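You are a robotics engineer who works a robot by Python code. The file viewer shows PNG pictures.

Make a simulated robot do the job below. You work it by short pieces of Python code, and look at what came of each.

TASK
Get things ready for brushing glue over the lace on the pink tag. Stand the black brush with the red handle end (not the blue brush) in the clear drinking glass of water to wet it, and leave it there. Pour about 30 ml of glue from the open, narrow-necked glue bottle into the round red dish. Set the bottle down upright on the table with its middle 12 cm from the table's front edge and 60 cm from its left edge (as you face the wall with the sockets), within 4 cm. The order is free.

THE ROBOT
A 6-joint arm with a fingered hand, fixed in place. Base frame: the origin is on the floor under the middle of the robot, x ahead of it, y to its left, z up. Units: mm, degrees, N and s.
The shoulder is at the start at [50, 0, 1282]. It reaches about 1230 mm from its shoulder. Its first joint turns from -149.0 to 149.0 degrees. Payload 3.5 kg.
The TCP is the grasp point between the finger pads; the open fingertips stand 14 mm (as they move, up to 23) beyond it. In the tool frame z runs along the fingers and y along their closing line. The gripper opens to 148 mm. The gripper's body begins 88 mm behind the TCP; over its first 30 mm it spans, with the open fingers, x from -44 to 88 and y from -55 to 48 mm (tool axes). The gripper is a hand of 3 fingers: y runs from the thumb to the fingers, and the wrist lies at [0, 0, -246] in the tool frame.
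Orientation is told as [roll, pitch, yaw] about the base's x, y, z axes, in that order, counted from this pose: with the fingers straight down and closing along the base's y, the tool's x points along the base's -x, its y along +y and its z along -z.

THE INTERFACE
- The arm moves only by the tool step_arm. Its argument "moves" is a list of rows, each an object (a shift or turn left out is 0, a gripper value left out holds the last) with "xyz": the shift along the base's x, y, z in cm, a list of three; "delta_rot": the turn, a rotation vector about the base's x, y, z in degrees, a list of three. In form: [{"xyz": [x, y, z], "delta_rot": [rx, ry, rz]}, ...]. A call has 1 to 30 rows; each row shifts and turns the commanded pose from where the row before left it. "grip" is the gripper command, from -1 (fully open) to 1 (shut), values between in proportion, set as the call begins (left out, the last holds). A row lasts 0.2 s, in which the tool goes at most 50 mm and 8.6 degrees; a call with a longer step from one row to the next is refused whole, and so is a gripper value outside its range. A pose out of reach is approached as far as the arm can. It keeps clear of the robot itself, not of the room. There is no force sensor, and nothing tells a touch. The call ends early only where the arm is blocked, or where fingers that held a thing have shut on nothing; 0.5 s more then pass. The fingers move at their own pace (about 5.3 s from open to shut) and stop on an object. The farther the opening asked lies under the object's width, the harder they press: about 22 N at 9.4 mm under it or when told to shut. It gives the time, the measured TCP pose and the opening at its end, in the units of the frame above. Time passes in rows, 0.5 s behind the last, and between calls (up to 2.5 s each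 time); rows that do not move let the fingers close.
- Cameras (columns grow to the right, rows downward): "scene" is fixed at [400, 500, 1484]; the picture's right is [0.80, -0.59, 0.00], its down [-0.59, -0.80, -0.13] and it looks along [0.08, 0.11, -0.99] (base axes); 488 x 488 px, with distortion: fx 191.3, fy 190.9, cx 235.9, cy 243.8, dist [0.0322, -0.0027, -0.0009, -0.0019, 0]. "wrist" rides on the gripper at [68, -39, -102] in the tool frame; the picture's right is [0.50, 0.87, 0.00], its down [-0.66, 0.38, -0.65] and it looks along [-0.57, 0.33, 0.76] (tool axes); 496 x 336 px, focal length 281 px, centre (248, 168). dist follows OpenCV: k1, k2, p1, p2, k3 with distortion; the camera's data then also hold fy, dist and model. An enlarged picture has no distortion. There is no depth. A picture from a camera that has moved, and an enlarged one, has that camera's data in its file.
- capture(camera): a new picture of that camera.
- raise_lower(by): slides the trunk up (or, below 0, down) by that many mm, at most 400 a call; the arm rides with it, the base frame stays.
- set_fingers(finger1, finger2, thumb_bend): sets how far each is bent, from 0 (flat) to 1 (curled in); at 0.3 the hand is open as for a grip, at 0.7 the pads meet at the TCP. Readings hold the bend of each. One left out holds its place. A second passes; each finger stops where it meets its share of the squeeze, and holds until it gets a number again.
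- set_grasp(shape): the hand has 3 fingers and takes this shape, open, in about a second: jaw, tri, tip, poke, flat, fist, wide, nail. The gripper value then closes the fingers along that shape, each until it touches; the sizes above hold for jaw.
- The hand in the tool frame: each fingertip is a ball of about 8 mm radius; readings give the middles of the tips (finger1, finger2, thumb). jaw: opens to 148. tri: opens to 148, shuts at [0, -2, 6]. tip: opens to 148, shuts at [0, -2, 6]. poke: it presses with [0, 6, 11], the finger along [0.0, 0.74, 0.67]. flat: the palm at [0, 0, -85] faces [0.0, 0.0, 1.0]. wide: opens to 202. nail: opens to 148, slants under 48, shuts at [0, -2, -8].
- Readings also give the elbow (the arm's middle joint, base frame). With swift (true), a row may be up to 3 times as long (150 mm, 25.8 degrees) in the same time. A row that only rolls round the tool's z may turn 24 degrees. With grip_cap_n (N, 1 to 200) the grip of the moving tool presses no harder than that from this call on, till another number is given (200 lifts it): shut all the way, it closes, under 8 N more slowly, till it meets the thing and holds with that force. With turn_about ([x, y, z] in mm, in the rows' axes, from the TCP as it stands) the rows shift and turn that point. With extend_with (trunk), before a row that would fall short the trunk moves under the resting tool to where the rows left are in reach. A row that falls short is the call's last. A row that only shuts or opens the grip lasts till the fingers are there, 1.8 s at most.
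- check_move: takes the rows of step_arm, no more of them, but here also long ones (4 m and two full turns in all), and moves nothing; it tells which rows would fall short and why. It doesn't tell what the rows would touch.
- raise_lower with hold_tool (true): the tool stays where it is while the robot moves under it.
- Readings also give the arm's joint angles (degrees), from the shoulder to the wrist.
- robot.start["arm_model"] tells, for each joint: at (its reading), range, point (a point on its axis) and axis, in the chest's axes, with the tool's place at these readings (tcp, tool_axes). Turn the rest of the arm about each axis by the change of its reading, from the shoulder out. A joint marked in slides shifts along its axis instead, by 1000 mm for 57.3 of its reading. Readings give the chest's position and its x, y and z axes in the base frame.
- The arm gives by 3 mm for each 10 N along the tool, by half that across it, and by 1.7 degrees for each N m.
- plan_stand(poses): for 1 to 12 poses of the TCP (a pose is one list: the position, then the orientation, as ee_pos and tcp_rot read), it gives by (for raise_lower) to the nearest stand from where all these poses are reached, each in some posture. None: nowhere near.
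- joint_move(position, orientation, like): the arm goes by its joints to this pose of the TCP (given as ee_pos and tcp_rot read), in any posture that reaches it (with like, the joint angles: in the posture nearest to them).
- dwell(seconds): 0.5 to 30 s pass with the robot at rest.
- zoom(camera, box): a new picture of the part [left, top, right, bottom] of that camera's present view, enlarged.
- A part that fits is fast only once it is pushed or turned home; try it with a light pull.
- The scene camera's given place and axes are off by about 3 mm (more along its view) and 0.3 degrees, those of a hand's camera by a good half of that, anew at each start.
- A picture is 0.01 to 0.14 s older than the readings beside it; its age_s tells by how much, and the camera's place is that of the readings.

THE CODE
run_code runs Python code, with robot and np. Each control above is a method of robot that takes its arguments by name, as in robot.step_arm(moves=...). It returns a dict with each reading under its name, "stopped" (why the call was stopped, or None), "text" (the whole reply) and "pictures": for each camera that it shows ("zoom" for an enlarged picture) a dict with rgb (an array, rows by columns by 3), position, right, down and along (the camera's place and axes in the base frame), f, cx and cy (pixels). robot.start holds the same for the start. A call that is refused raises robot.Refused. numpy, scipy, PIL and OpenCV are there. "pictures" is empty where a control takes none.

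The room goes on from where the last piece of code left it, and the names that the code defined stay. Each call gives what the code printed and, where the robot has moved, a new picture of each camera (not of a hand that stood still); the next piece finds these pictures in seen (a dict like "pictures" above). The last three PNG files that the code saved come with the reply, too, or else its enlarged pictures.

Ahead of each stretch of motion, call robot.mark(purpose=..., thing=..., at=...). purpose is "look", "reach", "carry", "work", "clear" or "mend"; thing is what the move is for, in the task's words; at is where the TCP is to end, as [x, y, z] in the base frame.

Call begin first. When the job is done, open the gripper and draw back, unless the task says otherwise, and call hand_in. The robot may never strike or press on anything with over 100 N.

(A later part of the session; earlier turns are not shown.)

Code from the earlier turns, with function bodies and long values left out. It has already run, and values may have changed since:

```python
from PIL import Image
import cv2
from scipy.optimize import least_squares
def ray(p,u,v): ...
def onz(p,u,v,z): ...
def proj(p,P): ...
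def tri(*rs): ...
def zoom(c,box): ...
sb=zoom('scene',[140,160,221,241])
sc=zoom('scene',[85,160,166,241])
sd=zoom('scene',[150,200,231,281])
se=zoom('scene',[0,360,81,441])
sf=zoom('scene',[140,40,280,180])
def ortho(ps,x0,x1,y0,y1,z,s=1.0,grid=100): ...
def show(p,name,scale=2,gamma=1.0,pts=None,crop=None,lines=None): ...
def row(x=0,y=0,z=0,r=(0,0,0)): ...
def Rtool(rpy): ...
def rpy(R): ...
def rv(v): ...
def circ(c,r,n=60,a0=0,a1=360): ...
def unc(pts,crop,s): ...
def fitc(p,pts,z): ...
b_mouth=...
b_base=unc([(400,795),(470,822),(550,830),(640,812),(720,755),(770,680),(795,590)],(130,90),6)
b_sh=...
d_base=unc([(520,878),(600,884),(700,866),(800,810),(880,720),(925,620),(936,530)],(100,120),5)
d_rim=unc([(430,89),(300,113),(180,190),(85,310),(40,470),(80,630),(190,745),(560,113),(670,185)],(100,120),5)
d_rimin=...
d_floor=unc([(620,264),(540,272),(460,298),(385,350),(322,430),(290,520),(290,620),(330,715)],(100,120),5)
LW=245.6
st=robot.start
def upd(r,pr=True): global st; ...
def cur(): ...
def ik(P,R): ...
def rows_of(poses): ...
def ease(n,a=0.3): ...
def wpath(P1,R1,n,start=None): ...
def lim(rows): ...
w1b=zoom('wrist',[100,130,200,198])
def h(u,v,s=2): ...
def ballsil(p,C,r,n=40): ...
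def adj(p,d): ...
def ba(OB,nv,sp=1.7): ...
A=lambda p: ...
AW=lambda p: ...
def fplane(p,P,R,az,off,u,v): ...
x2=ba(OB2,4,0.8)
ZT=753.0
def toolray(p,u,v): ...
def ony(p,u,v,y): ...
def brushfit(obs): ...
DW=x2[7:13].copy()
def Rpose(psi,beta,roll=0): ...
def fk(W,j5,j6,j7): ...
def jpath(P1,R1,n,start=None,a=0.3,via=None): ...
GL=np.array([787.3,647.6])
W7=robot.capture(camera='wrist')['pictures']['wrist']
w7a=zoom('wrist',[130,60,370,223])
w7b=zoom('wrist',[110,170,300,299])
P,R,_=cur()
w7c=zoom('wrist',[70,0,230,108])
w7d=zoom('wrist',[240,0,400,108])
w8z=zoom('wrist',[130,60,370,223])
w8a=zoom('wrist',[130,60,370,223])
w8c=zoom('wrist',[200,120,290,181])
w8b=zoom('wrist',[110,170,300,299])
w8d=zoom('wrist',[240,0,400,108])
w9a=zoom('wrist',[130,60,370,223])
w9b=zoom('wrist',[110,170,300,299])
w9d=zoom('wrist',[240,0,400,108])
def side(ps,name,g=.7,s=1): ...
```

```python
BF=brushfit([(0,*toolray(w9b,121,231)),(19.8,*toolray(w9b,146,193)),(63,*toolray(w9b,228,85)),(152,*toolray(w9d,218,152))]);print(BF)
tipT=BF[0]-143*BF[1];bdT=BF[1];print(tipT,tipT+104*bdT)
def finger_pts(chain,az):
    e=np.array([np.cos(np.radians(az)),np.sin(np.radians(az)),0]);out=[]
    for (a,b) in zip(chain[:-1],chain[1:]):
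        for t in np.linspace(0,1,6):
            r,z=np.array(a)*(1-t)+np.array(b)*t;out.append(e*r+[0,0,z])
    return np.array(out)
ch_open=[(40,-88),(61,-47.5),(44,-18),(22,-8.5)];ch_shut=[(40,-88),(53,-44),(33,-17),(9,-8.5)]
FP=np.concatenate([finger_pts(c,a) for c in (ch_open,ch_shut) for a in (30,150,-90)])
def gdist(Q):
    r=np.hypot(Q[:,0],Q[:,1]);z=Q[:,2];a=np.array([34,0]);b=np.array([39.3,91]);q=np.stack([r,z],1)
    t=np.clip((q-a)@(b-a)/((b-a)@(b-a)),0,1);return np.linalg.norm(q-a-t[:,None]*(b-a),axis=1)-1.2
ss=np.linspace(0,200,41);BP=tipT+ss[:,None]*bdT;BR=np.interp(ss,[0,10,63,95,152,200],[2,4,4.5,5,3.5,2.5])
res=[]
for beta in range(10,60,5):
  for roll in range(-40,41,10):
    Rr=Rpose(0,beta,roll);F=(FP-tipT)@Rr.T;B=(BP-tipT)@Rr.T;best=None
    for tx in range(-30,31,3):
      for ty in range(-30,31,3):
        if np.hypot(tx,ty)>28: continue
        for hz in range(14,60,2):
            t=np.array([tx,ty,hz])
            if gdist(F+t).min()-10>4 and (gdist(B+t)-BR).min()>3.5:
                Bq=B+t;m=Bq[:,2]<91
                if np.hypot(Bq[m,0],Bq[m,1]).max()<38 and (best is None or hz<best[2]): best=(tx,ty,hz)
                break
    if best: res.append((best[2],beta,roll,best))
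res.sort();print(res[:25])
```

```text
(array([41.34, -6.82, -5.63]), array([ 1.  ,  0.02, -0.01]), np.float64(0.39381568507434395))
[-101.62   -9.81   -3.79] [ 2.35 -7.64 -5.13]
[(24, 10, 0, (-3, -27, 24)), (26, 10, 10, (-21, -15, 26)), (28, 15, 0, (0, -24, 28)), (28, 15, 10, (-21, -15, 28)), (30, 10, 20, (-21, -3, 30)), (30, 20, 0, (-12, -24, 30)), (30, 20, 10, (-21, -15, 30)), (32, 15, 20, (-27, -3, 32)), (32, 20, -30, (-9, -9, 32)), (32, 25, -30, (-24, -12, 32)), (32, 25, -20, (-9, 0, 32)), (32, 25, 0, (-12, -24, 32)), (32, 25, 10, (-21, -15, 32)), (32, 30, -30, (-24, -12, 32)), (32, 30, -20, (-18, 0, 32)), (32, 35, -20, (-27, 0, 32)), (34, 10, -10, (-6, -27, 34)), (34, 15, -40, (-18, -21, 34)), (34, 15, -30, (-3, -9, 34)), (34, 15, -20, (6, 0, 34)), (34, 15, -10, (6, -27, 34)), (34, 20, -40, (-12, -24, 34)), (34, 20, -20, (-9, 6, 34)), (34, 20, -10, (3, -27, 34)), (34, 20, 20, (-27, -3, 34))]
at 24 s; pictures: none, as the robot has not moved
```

```python
for beta,roll,t in [(25,-20,(-15,0,32)),(25,-20,(-18,-3,33)),(25,-20,(-12,2,32)),(22,-22,(-10,0,32)),(25,-25,(-18,-6,32))]:
    Rr=Rpose(0,beta,roll);F=(FP-tipT)@Rr.T+t;B=(BP-tipT)@Rr.T+t
    print(beta,roll,t,(gdist(F).min()-10).round(1),(gdist(B)-BR).min().round(1),'after drop',(gdist(B-[0,0,24])-BR).min().round(1),Rr@bdT)
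psi,beta,roll=65,25,-20
Rq=Rpose(psi,beta,roll);tg=np.r_[GL,ZT]+rv([0,0,psi])@np.array([-15,0,32.]);Pfin=tg-Rq@tipT
Pq=Pfin+[0,0,78];print(Pfin,ik(Pfin,Rq),Pq-LW*Rq[:,2])
P,R,Wc=cur()
Pm,Rm=fk(np.array([600,575,Wc[2]]),14,-70,10)
ps=jpath(Pm,Rm,24,a=.2,via=[400,610]);print(lim(rows_of(ps)))
endT=tipT+200*bdT;camT=np.array([85,-50,-102.])
for p,r in ps[::2]: print(p,p+r@tipT,p+r@endT,p+r@camT,ik(p,r)[3:])
up=(Pq-LW*Rq[:,2])[2]-Wc[2];print(up)
ps2=jpath(Pq,Rq,16,a=.25,start=(Pm+[0,0,up],Rm,Pm-LW*Rm[:,2]+[0,0,up]));print(lim(rows_of(ps2)))
for p,r in ps2: t=p+r@tipT;print(p,t,np.linalg.norm(t[:2]-GL).round())
```

```text
25 -20 (-15, 0, 32) 2.7 6.8 after drop -4.6 [0.39 0.32 0.86]
25 -20 (-18, -3, 33) 3.4 10.9 after drop -0.6 [0.39 0.32 0.86]
25 -20 (-12, 2, 32) 3.9 4.0 after drop -5.7 [0.39 0.32 0.86]
22 -22 (-10, 0, 32) 3.2 4.8 after drop -5.1 [0.34 0.36 0.87]
25 -25 (-18, -6, 32) 3.8 7.0 after drop -5.6 [0.37 0.4  0.83]
[776.92 685.77 872.98] [-37.41 796.74 976.78  44.8  -36.56  18.96] [ 682.85  484.04 1054.78]
(np.float64(20.019323487940753), np.float64(8.378189545859746))
[351.8 734.4 782.9] [325.57 833.07 786.51] [391.35 644.22 789.44] [428.23 672.33 885.05] [  -0.07  -90.07 -132.72]
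[354.24 729.95 782.92] [336.42 830.42 787.88] [386.07 636.68 788.16] [425.44 660.34 883.98] [   0.37  -89.45 -128.31]
[362.12 719.27 783.16] [366.72 820.99 791.48] [372.86 621.18 785.04] [417.3  632.48 880.9 ] [   1.49  -87.85 -116.91]
[374.87 707.9  783.83] [406.72 804.26 795.5 ] [358.94 610.52 782.05] [406.48 605.64 876.95] [   2.86  -85.9  -103.05]
[391.22 698.25 784.93] [448.39 781.82 798.53] [349.37 608.99 780.59] [396.29 587.52 873.48] [  4.23 -83.95 -89.15]
[411.28 690.31 786.45] [489.65 754.43 800.02] [346.39 616.14 781.26] [388.85 578.77 871.21] [  5.6  -81.99 -75.26]
[435.12 684.01 788.39] [528.68 723.47 799.65] [352.08 630.83 784.45] [386.42 579.3  870.8 ] [  6.97 -80.04 -61.36]
[462.8  679.27 790.73] [564.08 690.88 797.34] [368.17 651.24 790.35] [391.26 588.26 872.77] [  8.34 -78.08 -47.46]
[494.32 676.   793.48] [595.06 658.98 793.26] [395.79 675.11 798.9 ] [405.32 604.14 877.41] [  9.71 -76.13 -33.57]
[529.68 674.1  796.61] [621.53 630.24 787.86] [435.34 699.88 809.77] [430.07 624.83 884.8 ] [ 11.08 -74.17 -19.67]
[568.72 673.5  800.12] [644.14 607.07 781.81] [486.28 722.97 822.36] [466.15 647.8  894.7 ] [ 12.44 -72.22  -5.81]
[603.59 673.92 803.28] [660.83 593.52 776.91] [535.97 739.15 833.48] [504.36 666.63 904.42] [ 13.57 -70.62   5.59]
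[617.72 674.29 804.57] [667.05 589.8  775.16] [556.85 744.48 837.86] [521.12 673.58 908.48] [ 14. -70.  10.]
26.277114326937863
(np.float64(17.766971728554164), np.float64(4.22155402955656))
[617.72 674.29 830.84] [667.05 589.8  801.44] 133.0
[619.4  675.45 832.01] [668.16 591.   801.57] 132.0
[624.33 678.65 835.49] [671.4  594.35 802.1 ] 128.0
[632.02 683.1  841.1 ] [676.5  599.24 803.32] 121.0
[641.61 687.79 848.31] [682.9  604.77 805.41] 113.0
[651.95 691.9  856.27] [689.89 610.1  808.25] 104.0
[662.86 695.26 864.8 ] [697.35 615.04 811.76] 96.0
[674.34 697.8  873.82] [705.3  619.55 815.9 ] 87.0
[686.36 699.48 883.27] [713.74 623.55 820.64] 77.0
[698.92 700.23 893.09] [722.67 627.01 825.92] 68.0
[711.97 700.02 903.2 ] [732.09 629.87 831.71] 58.0
[725.5  698.8  913.53] [742.   632.07 837.95] 48.0
[739.46 696.53 924.  ] [752.37 633.58 844.58] 38.0
[753.53 693.27 934.34] [762.98 634.35 851.42] 28.0
[765.73 689.67 943.11] [772.3  634.42 857.43] 20.0
[774.   686.85 948.94] [778.69 634.16 861.54] 16.0
[776.92 685.77 950.98] [780.96 634.01 863.  ] 15.0
at 24 s; pictures: none, as the robot has not moved
```

```python
LAMP=np.array([515,845,945.])
psi,beta,roll=60,25,-20
Rq=Rpose(psi,beta,roll);tg=np.r_[GL,ZT]+rv([0,0,psi])@np.array([-18,-3,34.]);Pfin=tg-Rq@tipT;print(Pfin,ik(Pfin,Rq))
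Pm=Pfin+[-75,-10,0]
ps=jpath(Pm,Rq,28,a=.2,via=[440,560]);print(lim(rows_of(ps)))
for p,r in ps[::2]:
    Q=np.concatenate([FP,BP,[camT]])@r.T+p
    print(p,p+r@tipT,p+r@endT,'lamp',np.linalg.norm(Q-LAMP,axis=1).min().round(),'glass',gdist(Q-np.r_[GL,ZT]).min().round(),'minz',Q[:,2].min().round())
print(robot.check_move(moves=rows_of(ps))['text'])
```

```text
[781.39 682.43 874.98] [-38.3  790.12 978.78  38.42 -32.64  26.72]
(np.float64(23.47464867957636), np.float64(9.117164637484505))
[351.8 734.4 782.9] [325.57 833.07 786.51] [391.35 644.22 789.44] lamp 175.0 glass 322.0 minz 787.0
[355.01 733.12 782.98] [336.19 833.33 789.39] [387.77 640.11 786.88] lamp 175.0 glass 323.0 minz 787.0
[364.62 730.18 784.11] [366.45 831.38 797.95] [378.03 632.47 780.68] lamp 179.0 glass 326.0 minz 781.0
[379.7  727.27 787.64] [409.08 822.51 810.07] [366.24 630.32 775.02] lamp 173.0 glass 312.0 minz 775.0
[398.22 725.09 793.59] [453.96 805.92 821.8 ] [357.77 637.28 773.76] lamp 143.0 glass 296.0 minz 774.0
[420.06 723.3  801.79] [497.84 782.58 831.34] [355.58 652.31 778.51] lamp 131.0 glass 279.0 minz 779.0
[445.36 721.45 812.12] [538.69 754.23 837.66] [362.08 673.24 790.24] lamp 126.0 glass 230.0 minz 790.0
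[474.13 719.09 824.39] [574.95 723.31 840.36] [379.13 697.04 809.3 ] lamp 132.0 glass 185.0 minz 809.0
[506.27 715.76 838.38] [605.77 692.64 839.76] [407.73 720.21 835.26] lamp 151.0 glass 147.0 minz 825.0
[541.56 711.04 853.85] [631.18 665.05 836.84] [447.87 739.12 866.98] lamp 131.0 glass 117.0 minz 836.0
[579.7  704.57 870.53] [652.09 642.95 833.13] [498.47 750.48 902.68] lamp 105.0 glass 95.0 minz 833.0
[620.28 696.07 888.14] [670.12 627.97 830.56] [557.51 751.77 940.07] lamp 103.0 glass 79.0 minz 831.0
[661.81 685.62 905.93] [686.96 620.78 831.1 ] [620.68 741.94 975.76] lamp 151.0 glass 64.0 minz 831.0
[694.19 676.24 919.61] [700.5  619.94 834.59] [ 670.34  727.08 1000.76] lamp 203.0 glass 51.0 minz 835.0
[706.39 672.43 924.7 ] [705.9  620.51 836.72] [ 688.91  720.01 1009.39] lamp 222.0 glass 45.0 minz 837.0
every row is in reach
fingertips at the last pose, as now bent (base frame): [[707.0, 668.0, 937.0], [707.0, 662.0, 925.0], [689.0, 672.0, 923.0]]
at 24 s; pictures: scene, wrist
```

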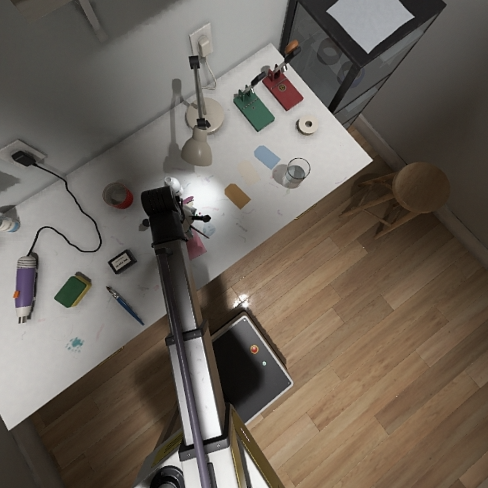

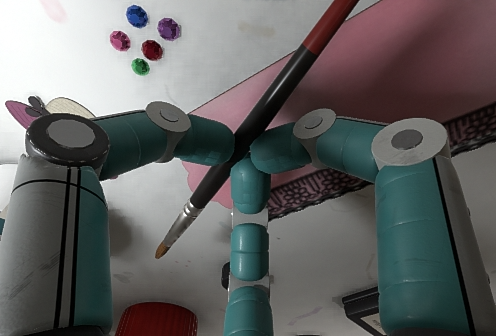

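```python
P,R,Wc=cur();up=32
ps=jpath(Pfin,Rq,30,a=.17,via=[440,500],start=(P+[0,0,up],R,Wc+[0,0,up]));print(lim(rows_of(ps)))
Qs=np.concatenate([np.concatenate([FP,BP,[camT]])@r.T+p for p,r in ps])
cl=(np.linalg.norm(Qs-LAMP,axis=1).min(),gdist(Qs-np.r_[GL,ZT]).min());print(cl)
if cl[0]>115 and cl[1]>15 and lim(rows_of(ps))[1]<8.55:
    robot.mark(purpose='carry',thing='black brush with the red handle end',at=[float(v) for v in Pfin])
    upd(robot.raise_lower(by=up))
    if st['finger_gap']>6:
        upd(robot.step_arm(moves=rows_of(jpath(Pfin,Rq,30,a=.17,via=[440,500]))))
    s10=zoom('scene',[255,105,355,205]);show(s10,'a.png',2,.8)
    w10=zoom('wrist',[60,150,335,336]);show(w10,'b.png',2,.8)
```

```text
(np.float64(25.507160362988593), np.float64(8.267623214000498))
(np.float64(115.09228457768758), np.float64(19.16199047872779))
{'stopped': None, 'time_s': 24.7, 'ee_pos': [351.5, 735.5, 814.5], 'tcp_rot': [0.0, 0.1, 110.4], 'finger_gap': 8.0, 'bend': [0.74, 0.75, 0.59], 'fingertips': [[8.5, 5.9, -9.1], [-4.8, 4.9, -8.3], [-0.2, -15.2, -7.9]], 'joint angles': [-67.7, 0.0, 10.0, 10.3, 0.0, -90.1, -132.8], 'chest position': [0.9, 0.5, 1059.0]}
{'stopped': None, 'time_s': 31.1, 'ee_pos': [781.2, 680.8, 956.0], 'tcp_rot': [36.8, 58.2, -78.8], 'finger_gap': 8.0, 'bend': [0.74, 0.75, 0.59], 'fingertips': [[8.5, 5.9, -9.1], [-4.8, 4.9, -8.3], [-0.2, -15.2, -7.9]], 'joint angles': [-38.2, 0.0, 9.9, 10.1, 38.6, -32.7, 26.2], 'chest position': [0.9, 0.4, 1058.8]}
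at 31 s; pictures: scene, wrist, a.png, b.png
```

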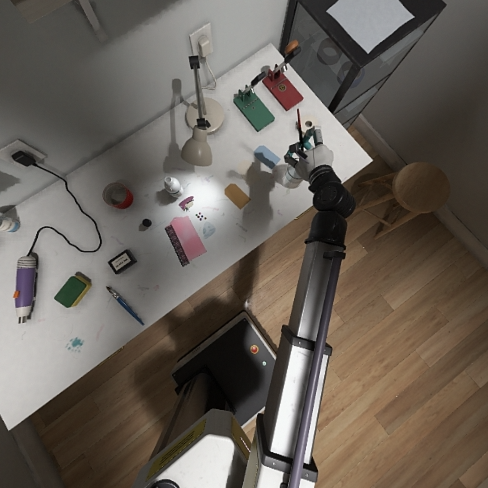

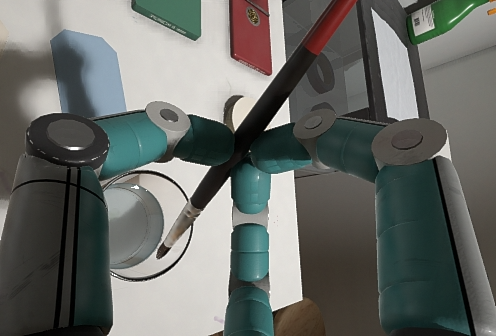

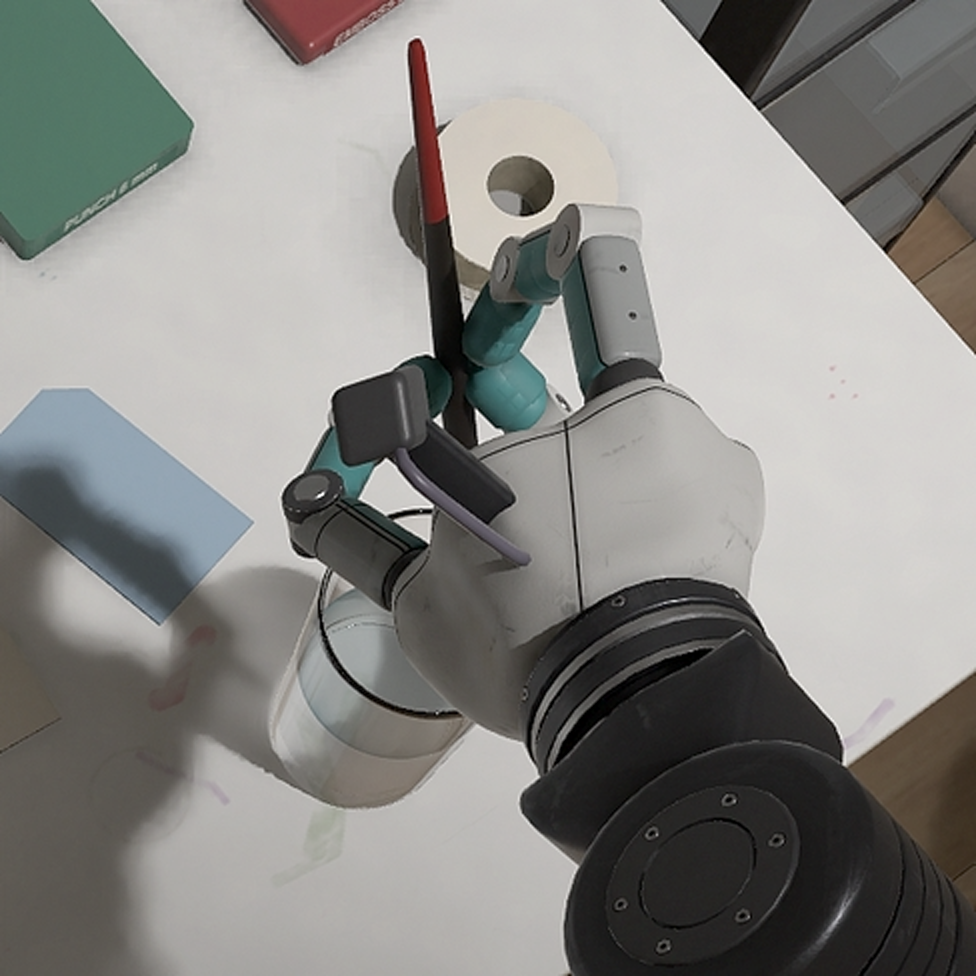

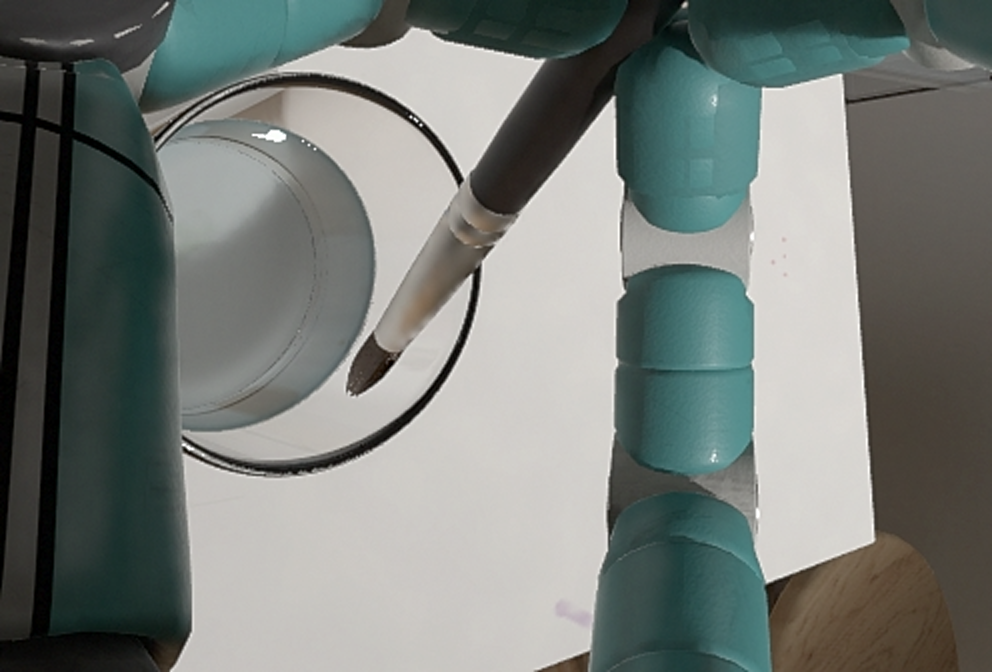

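```python
P,R,Wc=cur();W10=seen['wrist']
rim=[h(*p) for p in [(165,130),(220,91),(290,77),(380,97),(445,155),(478,280),(455,365),(395,430),(290,471),(200,452)]]
for z in (842,844,846): print(z,fitc(AW(w10),rim,z))
print('red',tri(ray(AW(W10),312,49),ray(A(s10),*h(435,219))),P+R@(tipT+152*bdT))
print('end px',proj(A(s10),P+R@(tipT+199.5*bdT))*2, 'tip px',proj(AW(w10),P+R@tipT)*2,P+R@tipT)
print('corner',onz(AW(w10),*h(874,540),ZT))
for dz in (-74,-78,-81,-84):
    F=FP@R.T+P-np.r_[GL,ZT-dz];B=BP@R.T+P-np.r_[GL,ZT-dz];print(dz,(gdist(F).min()-10).round(1),(gdist(B)-BR).min().round(1),B[0])
```

```text
842 (array([787.18, 650.46,  39.14]), np.float64(0.88))
844 (array([786.25, 650.44,  38.75]), np.float64(0.88))
846 (array([785.32, 650.42,  38.37]), np.float64(0.87))
red (array([ 764.47,  700.17, 1002.87]), [0.56, 0.56]) [767.56 704.59 999.11]
end px [[407.3   36.81]] tip px [[343.35 388.62]] [781.2  628.67 868.14]
corner [1093.77  522.37  753.  ]
-74 11.4 13.3 [ -6.1  -18.93  41.14]
-78 7.4 13.0 [ -6.1  -18.93  37.14]
-81 4.5 12.6 [ -6.1  -18.93  34.14]
-84 1.6 11.1 [ -6.1  -18.93  31.14]
at 31 s; pictures: none, as the robot has not moved
```

```python
GL=np.array([786.8,649.5])
F=FP@R.T+P-np.r_[GL,ZT+80];print(gdist(F).min()-10,F[:,2].min())
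upd(robot.raise_lower(by=-80))
w11=zoom('wrist',[60,100,408,336]);show(w11,'c.png',2,.8)
robot.mark(purpose='clear',thing='black brush with the red handle end',at=st['ee_pos'])
upd(robot.step_arm(moves=[row()],grip=0.68))
s12=zoom('scene',[255,115,345,205]);show(s12,'a.png',2,.8)
w12=zoom('wrist',[0,0,496,336]);show(w12,'b.png',2,.8)
```

```text
5.149493663756914 105.15433655416393
{'stopped': None, 'time_s': 32.5, 'ee_pos': [780.5, 681.0, 876.7], 'tcp_rot': [36.7, 58.0, -78.7], 'finger_gap': 8.0, 'bend': [0.74, 0.75, 0.59], 'fingertips': [[8.5, 5.9, -9.1], [-4.8, 4.9, -8.3], [-0.2, -15.2, -7.9]], 'joint angles': [-38.3, 0.0, 9.9, 10.1, 38.4, -32.7, 26.4], 'chest position': [0.4, -0.8, 980.3]}
{'stopped': None, 'time_s': 33.5, 'ee_pos': [780.5, 681.0, 876.7], 'tcp_rot': [36.6, 58.1, -78.9], 'finger_gap': 23.6, 'bend': [0.69, 0.69, 0.57], 'fingertips': [[16.3, 9.6, -8.2], [-17.7, 9.6, -7.6], [0.5, -20.4, -8.0]], 'joint angles': [-38.3, 0.0, 9.9, 10.1, 38.4, -32.7, 26.4], 'chest position': [0.4, -0.9, 980.3]}
at 34 s; pictures: scene, wrist, c.png, a.png, b.png
```

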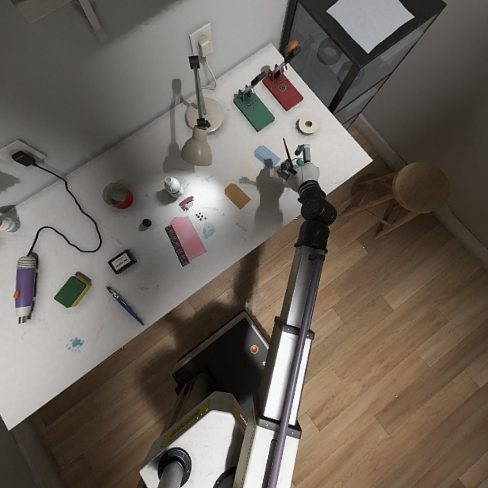

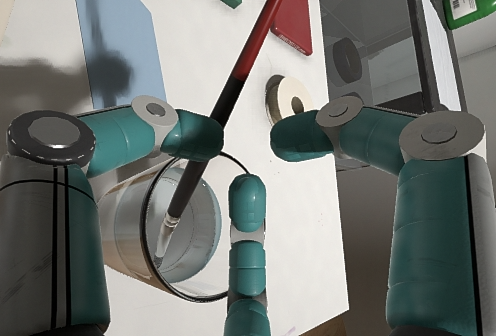

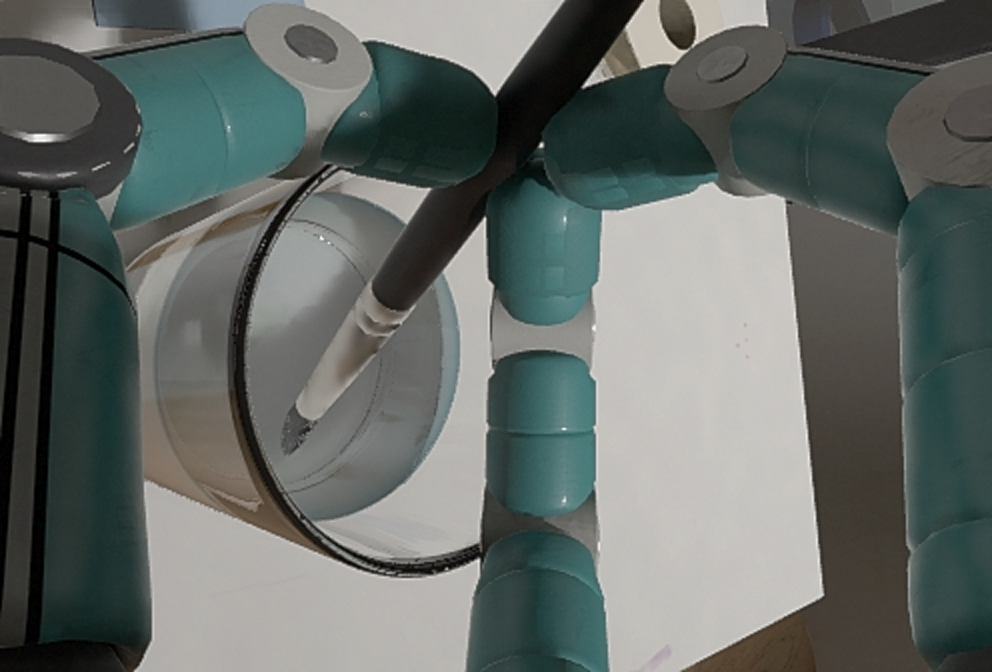

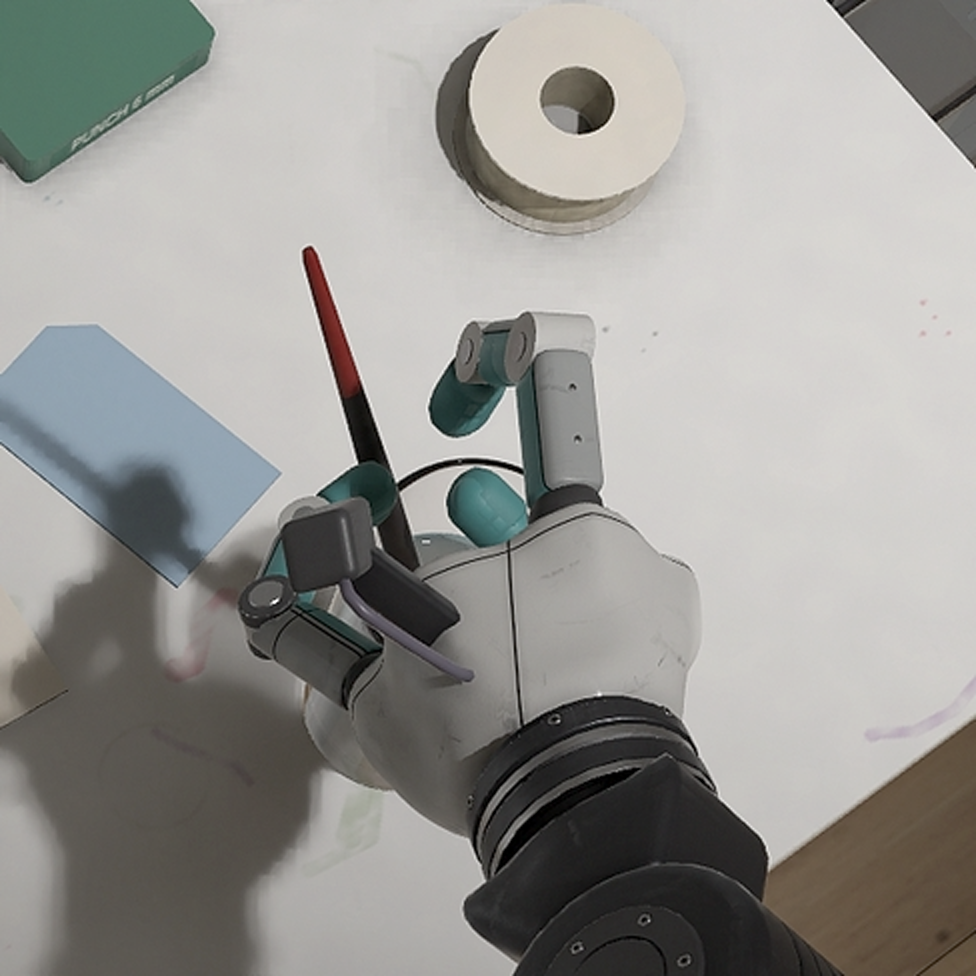

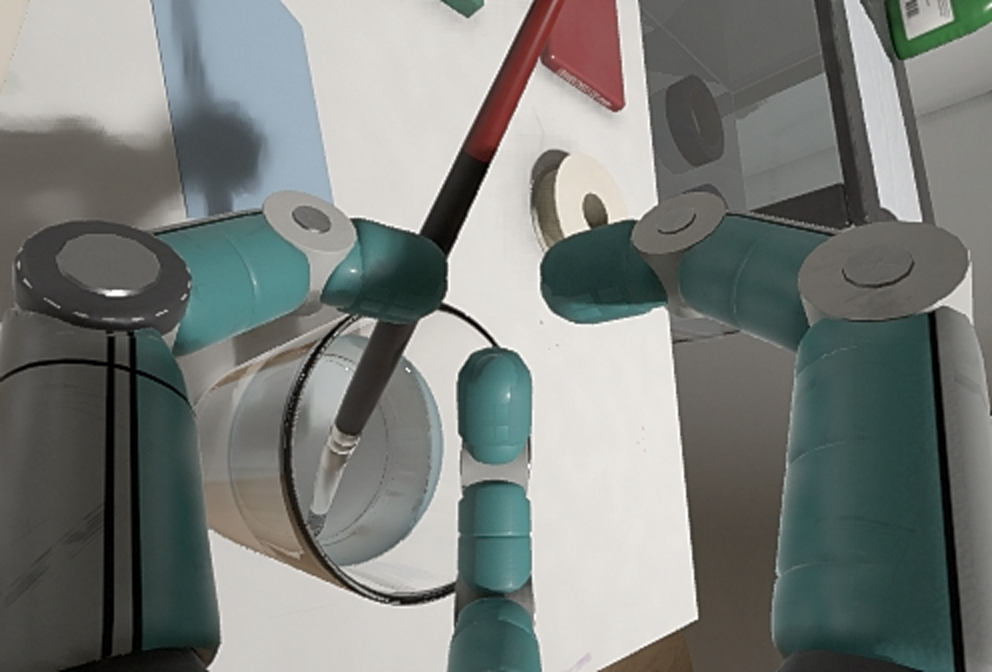

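```python
P,R,Wc=cur()
Xr,_=tri(ray(AW(w12),*h(478,153)),ray(A(s12),*h(352,393)));print('red mark',Xr,R.T@(Xr-P),_)
ZT=753.3
print('bottle base',fitc(A(sb),b_base,ZT+2))
for z in (845,850,855): print('mouth',z,fitc(A(sb),b_mouth,z))
mw=[h(*p) for p in [(304,530),(320,497),(360,478),(410,480),(460,505),(485,548),(462,590),(410,605),(355,594),(318,565)]]
for z in (845,850,855): print('mouth w',z,fitc(adj(w1b,DW+x2[19:25]),mw,z))
for z in (815,820,825): print('shoulder',z,fitc(A(sb),b_sh,z))
b_c=unc([(712,440),(700,520),(655,590)],(130,90),6)
b_lab=unc([(635,568),(550,635),(450,672),(350,674),(270,645)],(130,90),6)
for z in (790,795,800,805): print('ring',z,[np.linalg.norm(onz(A(sb),*p,z)[:2]-[396.5,882]).round(1) for p in b_c+b_lab])
print('dish base',fitc(A(sc),d_base,ZT+1))
for z in (795,798,801): print('rim',z,fitc(A(sc),d_rim,z),fitc(A(sc),d_rimin,z))
for z in (757,760,763): print('floor',z,fitc(A(sc),d_floor,z))
print('edges',onz(A(se),69,411,ZT),onz(A(se),0,285,ZT),onz(A(se),487,101,ZT),onz(A(sd),363,487,ZT))
print('cap',onz(A(sc),372,380,ZT),onz(A(sc),361,374,ZT+20))
```

```text
red mark [763.74 704.65 891.77] [ 26.76 -18.18   4.53] [0.92, 0.92]
bottle base (array([395.36, 880.7 ,  27.34]), np.float64(0.31))
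mouth 845 (array([396.07, 882.49,  12.52]), np.float64(0.29))
mouth 850 (array([396.11, 879.47,  12.43]), np.float64(0.29))
mouth 855 (array([396.14, 876.45,  12.33]), np.float64(0.29))
mouth w 845 (array([396.59, 884.29,  13.14]), np.float64(0.69))
mouth w 850 (array([395.69, 878.79,  12.91]), np.float64(0.68))
mouth w 855 (array([394.8 , 873.29,  12.69]), np.float64(0.67))
shoulder 815 (array([395.33, 884.92,  23.37]), np.float64(0.46))
shoulder 820 (array([395.37, 882.02,  23.2 ]), np.float64(0.46))
shoulder 825 (array([395.41, 879.12,  23.02]), np.float64(0.46))
ring 790 [np.float64(27.9), np.float64(28.3), np.float64(27.8), np.float64(24.6), np.float64(24.2), np.float64(25.1), np.float64(26.7), np.float64(28.0)]
ring 795 [np.float64(29.4), np.float64(30.4), np.float64(30.2), np.float64(27.1), np.float64(26.7), np.float64(27.3), np.float64(28.2), np.float64(28.6)]
ring 800 [np.float64(31.1), np.float64(32.6), np.float64(32.7), np.float64(29.6), np.float64(29.3), np.float64(29.6), np.float64(29.8), np.float64(29.5)]
ring 805 [np.float64(33.0), np.float64(34.8), np.float64(35.2), np.float64(32.1), np.float64(31.9), np.float64(31.9), np.float64(31.6), np.float64(30.6)]
dish base (array([208.78, 980.37,  42.56]), np.float64(0.27))
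rim 795 (array([208.62, 981.47,  45.01]), np.float64(0.58)) (array([208.27, 982.78,  42.51]), np.float64(0.97))
rim 798 (array([209.46, 979.36,  44.81]), np.float64(0.57)) (array([209.12, 980.66,  42.33]), np.float64(0.97))
rim 801 (array([210.3 , 977.25,  44.62]), np.float64(0.57)) (array([209.96, 978.54,  42.14]), np.float64(0.96))
floor 757 (array([208.47, 982.89,  38.15]), np.float64(0.17))
floor 760 (array([209.27, 980.89,  37.99]), np.float64(0.17))
floor 763 (array([210.06, 978.88,  37.83]), np.float64(0.17))
edges [-492.14  520.96  753.3 ] [-492.54  599.59  753.3 ] [-227.37  520.12  753.3 ] [298.63 518.78 753.3 ]
cap [233.64 840.69 753.3 ] [234.84 838.56 773.3 ]
at 34 s; pictures: none, as the robot has not moved
```

```python
BOT=np.array([395.7,880.3]);DISH=np.array([209.,980.4])
P,R,Wc=cur()
R1=Rpose(61,21,-15);W1_=Wc+np.array([-55,-70,0]);P1=W1_+LW*R1[:,2]
ps=wpath(P1,R1,6)
FPo=np.concatenate([finger_pts(ch_open,a) for a in (30,150,-90)])
print([(gdist(FPo@r.T+p-np.r_[GL,ZT]).min()-10).round(1) for p,r in ps],lim(rows_of(ps)))
robot.mark(purpose='clear',thing='black brush with the red handle end',at=[float(v) for v in P1])
upd(robot.step_arm(moves=rows_of(ps),grip_cap_n=16))
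robot.mark(purpose='reach',thing='glue bottle',at=[421.,875.,792.])
upd(robot.set_fingers(finger1=0.59,finger2=0.59,thumb_bend=0.33))
s13=zoom('scene',[255,115,345,205]);show(s13,'a.png',2,.8)
```

```text
[np.float64(5.7), np.float64(6.3), np.float64(7.4), np.float64(9.6), np.float64(20.0), np.float64(33.0), np.float64(39.2)] (np.float64(17.724660101272526), np.float64(1.3596775932786007))
{'stopped': None, 'time_s': 35.1, 'ee_pos': [725.7, 620.4, 892.7], 'tcp_rot': [34.1, 64.5, -82.1], 'finger_gap': 23.9, 'bend': [0.69, 0.69, 0.57], 'fingertips': [[16.3, 9.6, -8.2], [-17.7, 9.6, -7.6], [0.5, -20.4, -8.0]], 'joint angles': [-36.5, 0.0, 7.4, 7.7, 47.5, -31.9, 23.0], 'chest position': [0.3, -0.9, 980.3]}
{'stopped': None, 'time_s': 36.3, 'ee_pos': [726.1, 620.7, 892.4], 'tcp_rot': [33.9, 64.4, -82.1], 'finger_gap': 65.6, 'bend': [0.66, 0.65, 0.35], 'fingertips': [[17.8, 9.6, -0.3], [-18.3, 10.2, 0.5], [-0.1, -67.9, 5.6]], 'joint angles': [-36.5, 0.0, 7.4, 7.7, 47.4, -31.9, 23.0], 'chest position': [0.4, -0.9, 980.3]}
at 36 s; pictures: scene, wrist, a.png
```

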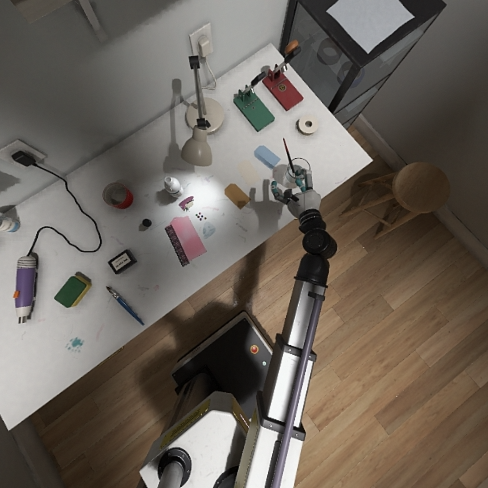

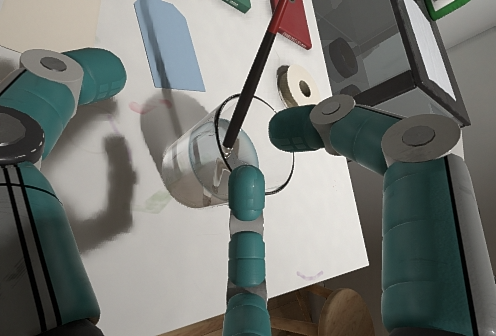

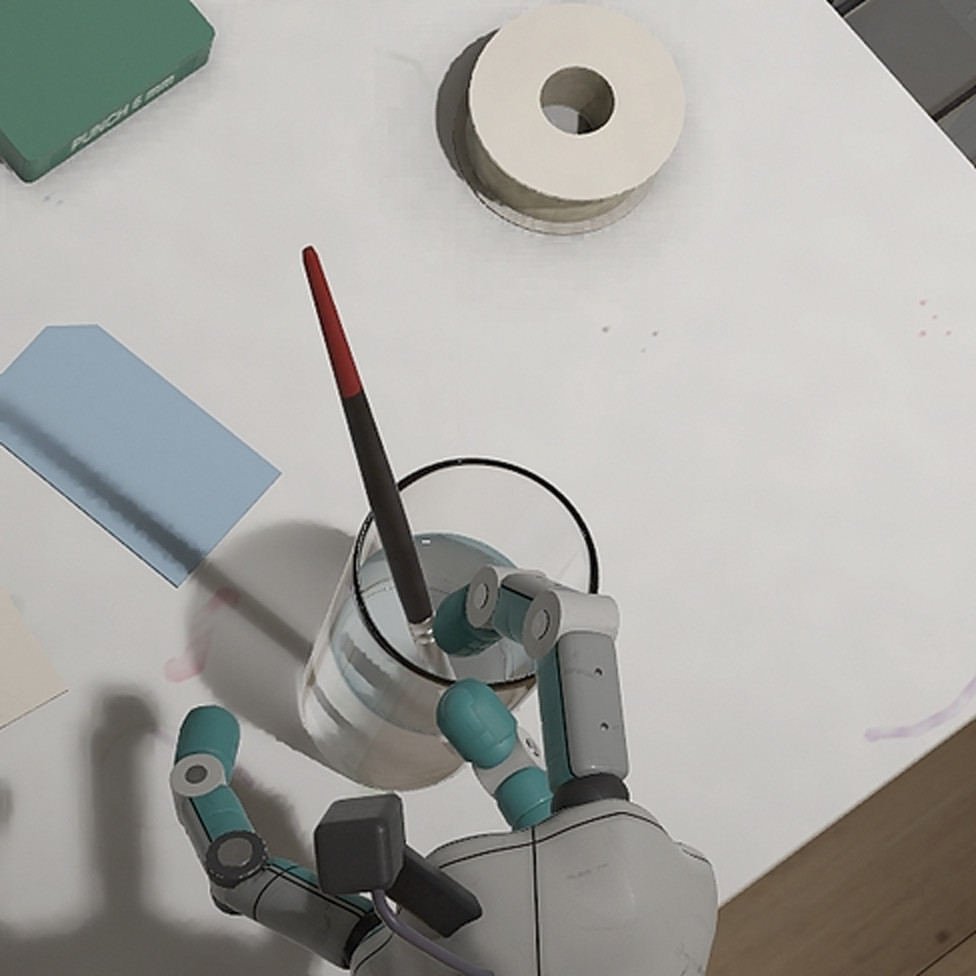

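```python
r=robot.capture(camera='wrist');print({k:v for k,v in r.items() if k not in('pictures',)})
# reference pictures of the empty dish while nothing hides it
DBOX=[96,173,140,217]
dish0=[zoom('scene',DBOX) for _ in range(3)];print(dish0[0]['f'],np.abs(dish0[0]['rgb'].astype(float)-dish0[1]['rgb']).mean())
psiG,betaG=66,25
RG=Rpose(psiG,betaG);eG=np.array([np.cos(np.radians(psiG)),np.sin(np.radians(psiG)),0])
PG=np.r_[BOT,ZT+39]+28*RG[:,1]+6*eG;Ppre=PG-75*eG;print(PG,Ppre,ik(PG,RG))
ps=jpath(Ppre,RG,14,via=[400,450]);rows=rows_of(ps);print(lim(rows))
Qs=np.concatenate([np.concatenate([FPo,[camT]])@r.T+p for p,r in ps]);print(np.linalg.norm(Qs-LAMP,axis=1).min())
if np.linalg.norm(Qs-LAMP,axis=1).min()>100:
    upd(robot.step_arm(moves=rows))
```

```text
{'stopped': None, 'text': 'taken', 'taken': ''}
2143.3 0.7996730269640777
[423.72 874.39 792.3 ] [393.21 805.88 792.3 ] [-67.12 728.35 896.1   -2.4  -25.02  92.65]
(np.float64(37.448006817966736), np.float64(1.7303073529815858))
115.11247708632098
{'stopped': None, 'time_s': 39.6, 'ee_pos': [392.6, 803.8, 876.9], 'tcp_rot': [-0.3, 64.9, -114.8], 'finger_gap': 83.7, 'bend': [0.59, 0.59, 0.33], 'fingertips': [[23.3, 13.8, 6.2], [-23.9, 14.6, 5.3], [0.0, -80.8, 5.8]], 'joint angles': [-67.3, 0.0, 5.9, 6.1, -3.7, -25.2, 94.2], 'chest position': [0.4, -0.9, 980.3]}
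at 40 s; pictures: scene, wrist, 104_zoom.png, 105_zoom.png, 106_zoom.png
```

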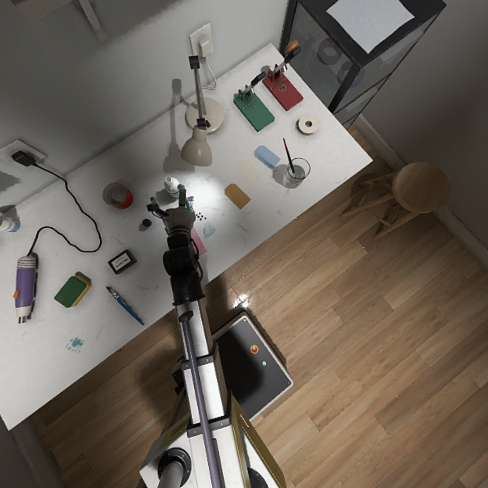

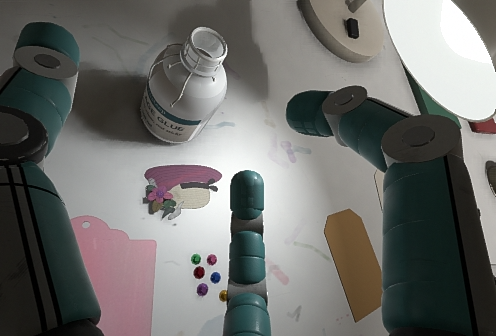

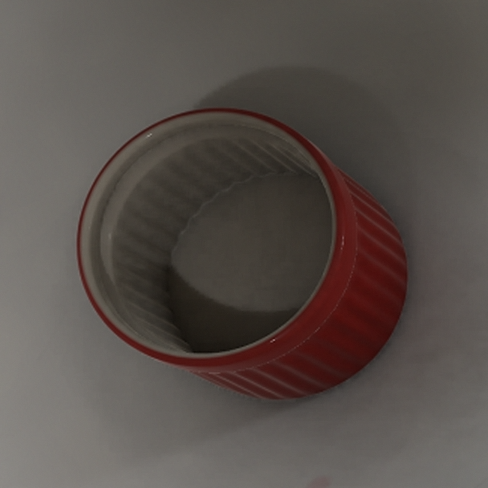

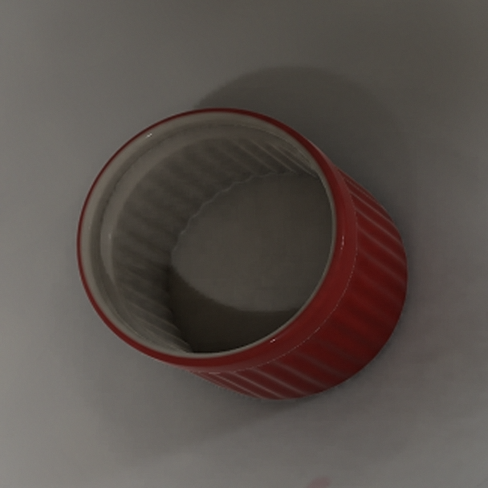

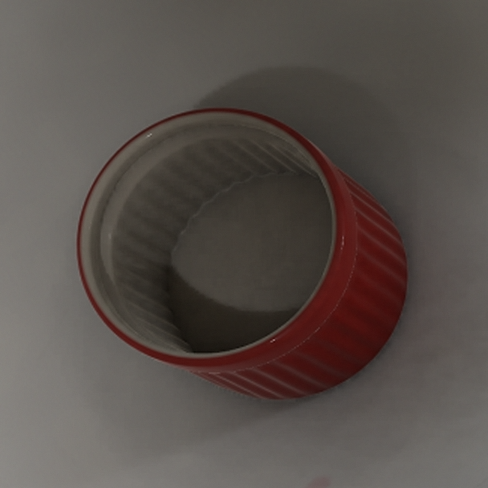

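```python
W14=seen['wrist'];st14=st
w14=zoom('wrist',[88,18,280,148]);show(w14,'a.png',3,.9)
s14=zoom('scene',[130,160,230,260]);show(s14,'b.png',2,.7)
# lamp rim circle from both cameras
lw=[(386,0),(384,15),(390,42),(405,70),(430,97),(460,115),(485,120),(496,117),(455,0),(480,28),(495,55)]
ls=[h(283,790),h(300,818),h(360,848),h(440,863),h(490,853),h(499,830)]
def lf(x):
    n=np.array([x[3],x[4],-1.]);n/=np.linalg.norm(n);a=np.cross(n,[0,0,1]);a/=np.linalg.norm(a);b=np.cross(n,a)
    t=np.linspace(0,2*np.pi,1500);C=x[:3]+x[5]*(np.outer(np.cos(t),a)+np.outer(np.sin(t),b));lf.C=C
    r=[]
    for p,pts in ((AW(W14),lw),(A(sf),ls)):
        uv=proj(p,C);r+=[np.linalg.norm(uv-q,axis=1).min() for q in pts]
    return r
s=least_squares(lf,[510,835,930,-.4,-.6,50],diff_step=1e-3);print(s.x,np.max(s.fun),lf.C.min(0),lf.C.max(0))
```

```text
[507.56 850.44 910.54  -0.77  -0.44  47.2 ] 2.727143869586118 [469.04 805.85 879.19] [546.08 895.03 941.9 ]
at 40 s; pictures: a.png, b.png
```

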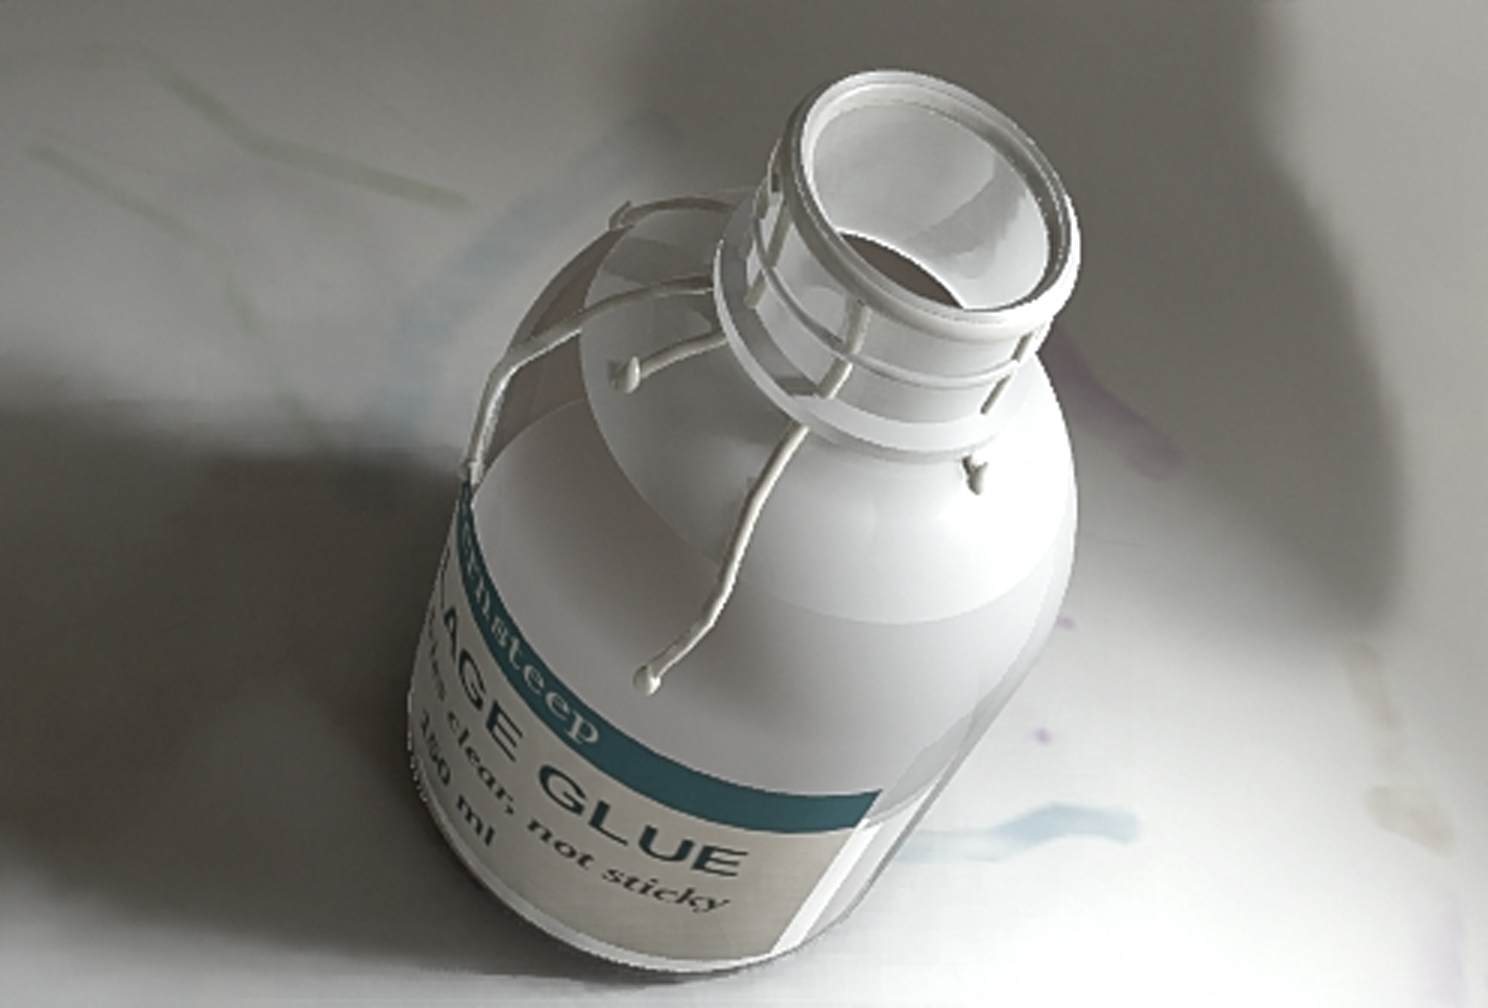

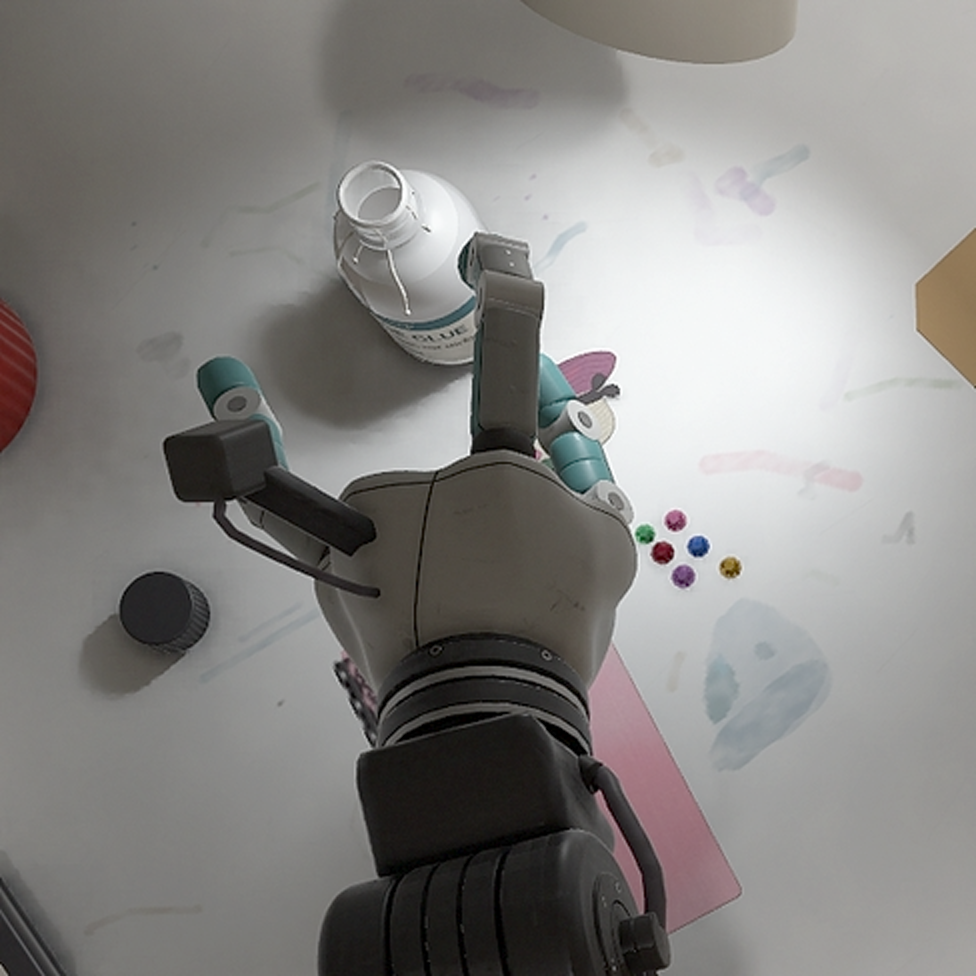

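```python
P,R,Wc=cur()
pip=fplane(W14,P,R,30,10,422,137);dip=fplane(W14,P,R,30,9,345,100);print(pip,dip,'thumb dip',fplane(W14,P,R,-90,9,47,61))
chf=[(40,-88),tuple(pip),tuple(dip),(27.5,6)]
print('finger2 lowest rel TCP',(finger_pts(chf,150)@R.T)[:,2].min()-10)
H=lambda L:[h(*p,3) for p in L]
mo=H([(885,68),(820,85),(786,140),(800,215),(870,300),(980,338),(1055,312),(1080,250),(1050,165),(970,92)])
mi=H([(885,82),(828,98),(802,145),(820,205),(885,275),(980,309),(1040,295),(1066,240),(1035,168),(965,104)])
sh=H([(625,228),(590,280),(580,350),(610,460),(700,565),(800,612),(900,624),(1000,596),(1055,540),(1072,470)])
lv=H([(580,398),(520,430),(485,470),(470,520),(870,828),(920,800),(965,735)])
bs=H([(408,740),(440,835),(520,920),(620,962),(720,972),(800,945),(850,910)])
lab=H([(462,482),(480,570),(550,690),(660,765),(780,795),(882,789)])
nb=H([(843,231),(890,246),(935,275),(962,305)])
q=AW(w14)
for z in (847,849,851): print('mouth',z,fitc(q,mo,z),fitc(q,mi,z+.5))
for z in (830,833,836): print('neckbase',z,[np.linalg.norm(onz(q,*p,z)[:2]-BOT).round(1) for p in nb])
for z in (818,821,824): print('sh',z,fitc(q,sh,z))
for z in (786,790,794): print('lv',z,fitc(q,lv,z),fitc(q,lab,z+4))
for z in (754,756,758): print('base',z,fitc(q,bs,z))
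```

```text
[ 54.56 -41.82] [43.19 -9.34] thumb dip [ 75.62 -16.3 ]
finger2 lowest rel TCP -39.95900989306138
mouth 847 (array([394.72, 885.71,  12.49]), np.float64(0.27)) (array([394.62, 885.91,  10.67]), np.float64(0.35))
mouth 849 (array([393.76, 883.83,  12.3 ]), np.float64(0.27)) (array([393.65, 884.02,  10.51]), np.float64(0.34))
mouth 851 (array([392.79, 881.95,  12.11]), np.float64(0.26)) (array([392.69, 882.13,  10.35]), np.float64(0.34))
neckbase 830 [np.float64(16.2), np.float64(15.5), np.float64(14.5), np.float64(13.2)]
neckbase 833 [np.float64(13.8), np.float64(12.7), np.float64(11.5), np.float64(10.3)]
neckbase 836 [np.float64(11.6), np.float64(10.0), np.float64(8.5), np.float64(7.4)]
sh 818 (array([395.49, 887.72,  23.07]), np.float64(0.55))
sh 821 (array([394.29, 885.37,  22.63]), np.float64(0.54))
sh 824 (array([393.09, 883.03,  22.2 ]), np.float64(0.53))
lv 786 (array([394.3 , 885.49,  26.77]), np.float64(0.3)) (array([395.94, 890.5 ,  28.51]), np.float64(0.33))
lv 790 (array([392.99, 882.93,  26.21]), np.float64(0.29)) (array([394.57, 887.78,  27.91]), np.float64(0.33))
lv 794 (array([391.68, 880.37,  25.65]), np.float64(0.29)) (array([393.2 , 885.06,  27.3 ]), np.float64(0.32))
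base 754 (array([394.06, 886.04,  27.68]), np.float64(0.24))
base 756 (array([393.5 , 884.94,  27.43]), np.float64(0.24))
base 758 (array([392.94, 883.84,  27.18]), np.float64(0.24))
at 40 s; pictures: none, as the robot has not moved
```

```python
BOT=np.array([393.9,884.])
upd(robot.raise_lower(by=-78))
W15=robot.capture(camera='wrist')['pictures']['wrist'];st15=st
print(proj(AW(W15),np.array([np.r_[BOT,ZT],np.r_[BOT,849]])))
w15=zoom('wrist',[110,0,340,156]);show(w15,'a.png',3,.9)
w15b=zoom('wrist',[150,130,360,272]);show(w15b,'b.png',2,.9)
```

```text
{'stopped': None, 'time_s': 41.0, 'ee_pos': [393.1, 803.0, 798.7], 'tcp_rot': [-0.3, 64.9, -114.8], 'finger_gap': 83.7, 'bend': [0.59, 0.59, 0.33], 'fingertips': [[23.3, 13.8, 6.2], [-23.9, 14.6, 5.3], [0.0, -80.8, 5.8]], 'joint angles': [-67.3, 0.0, 5.9, 6.1, -3.5, -25.1, 94.0], 'chest position': [0.3, 0.7, 902.5]}
[[ 197.05   60.36]
 [ 272.7  -100.12]]
at 41 s; pictures: scene, wrist, a.png, b.png
```

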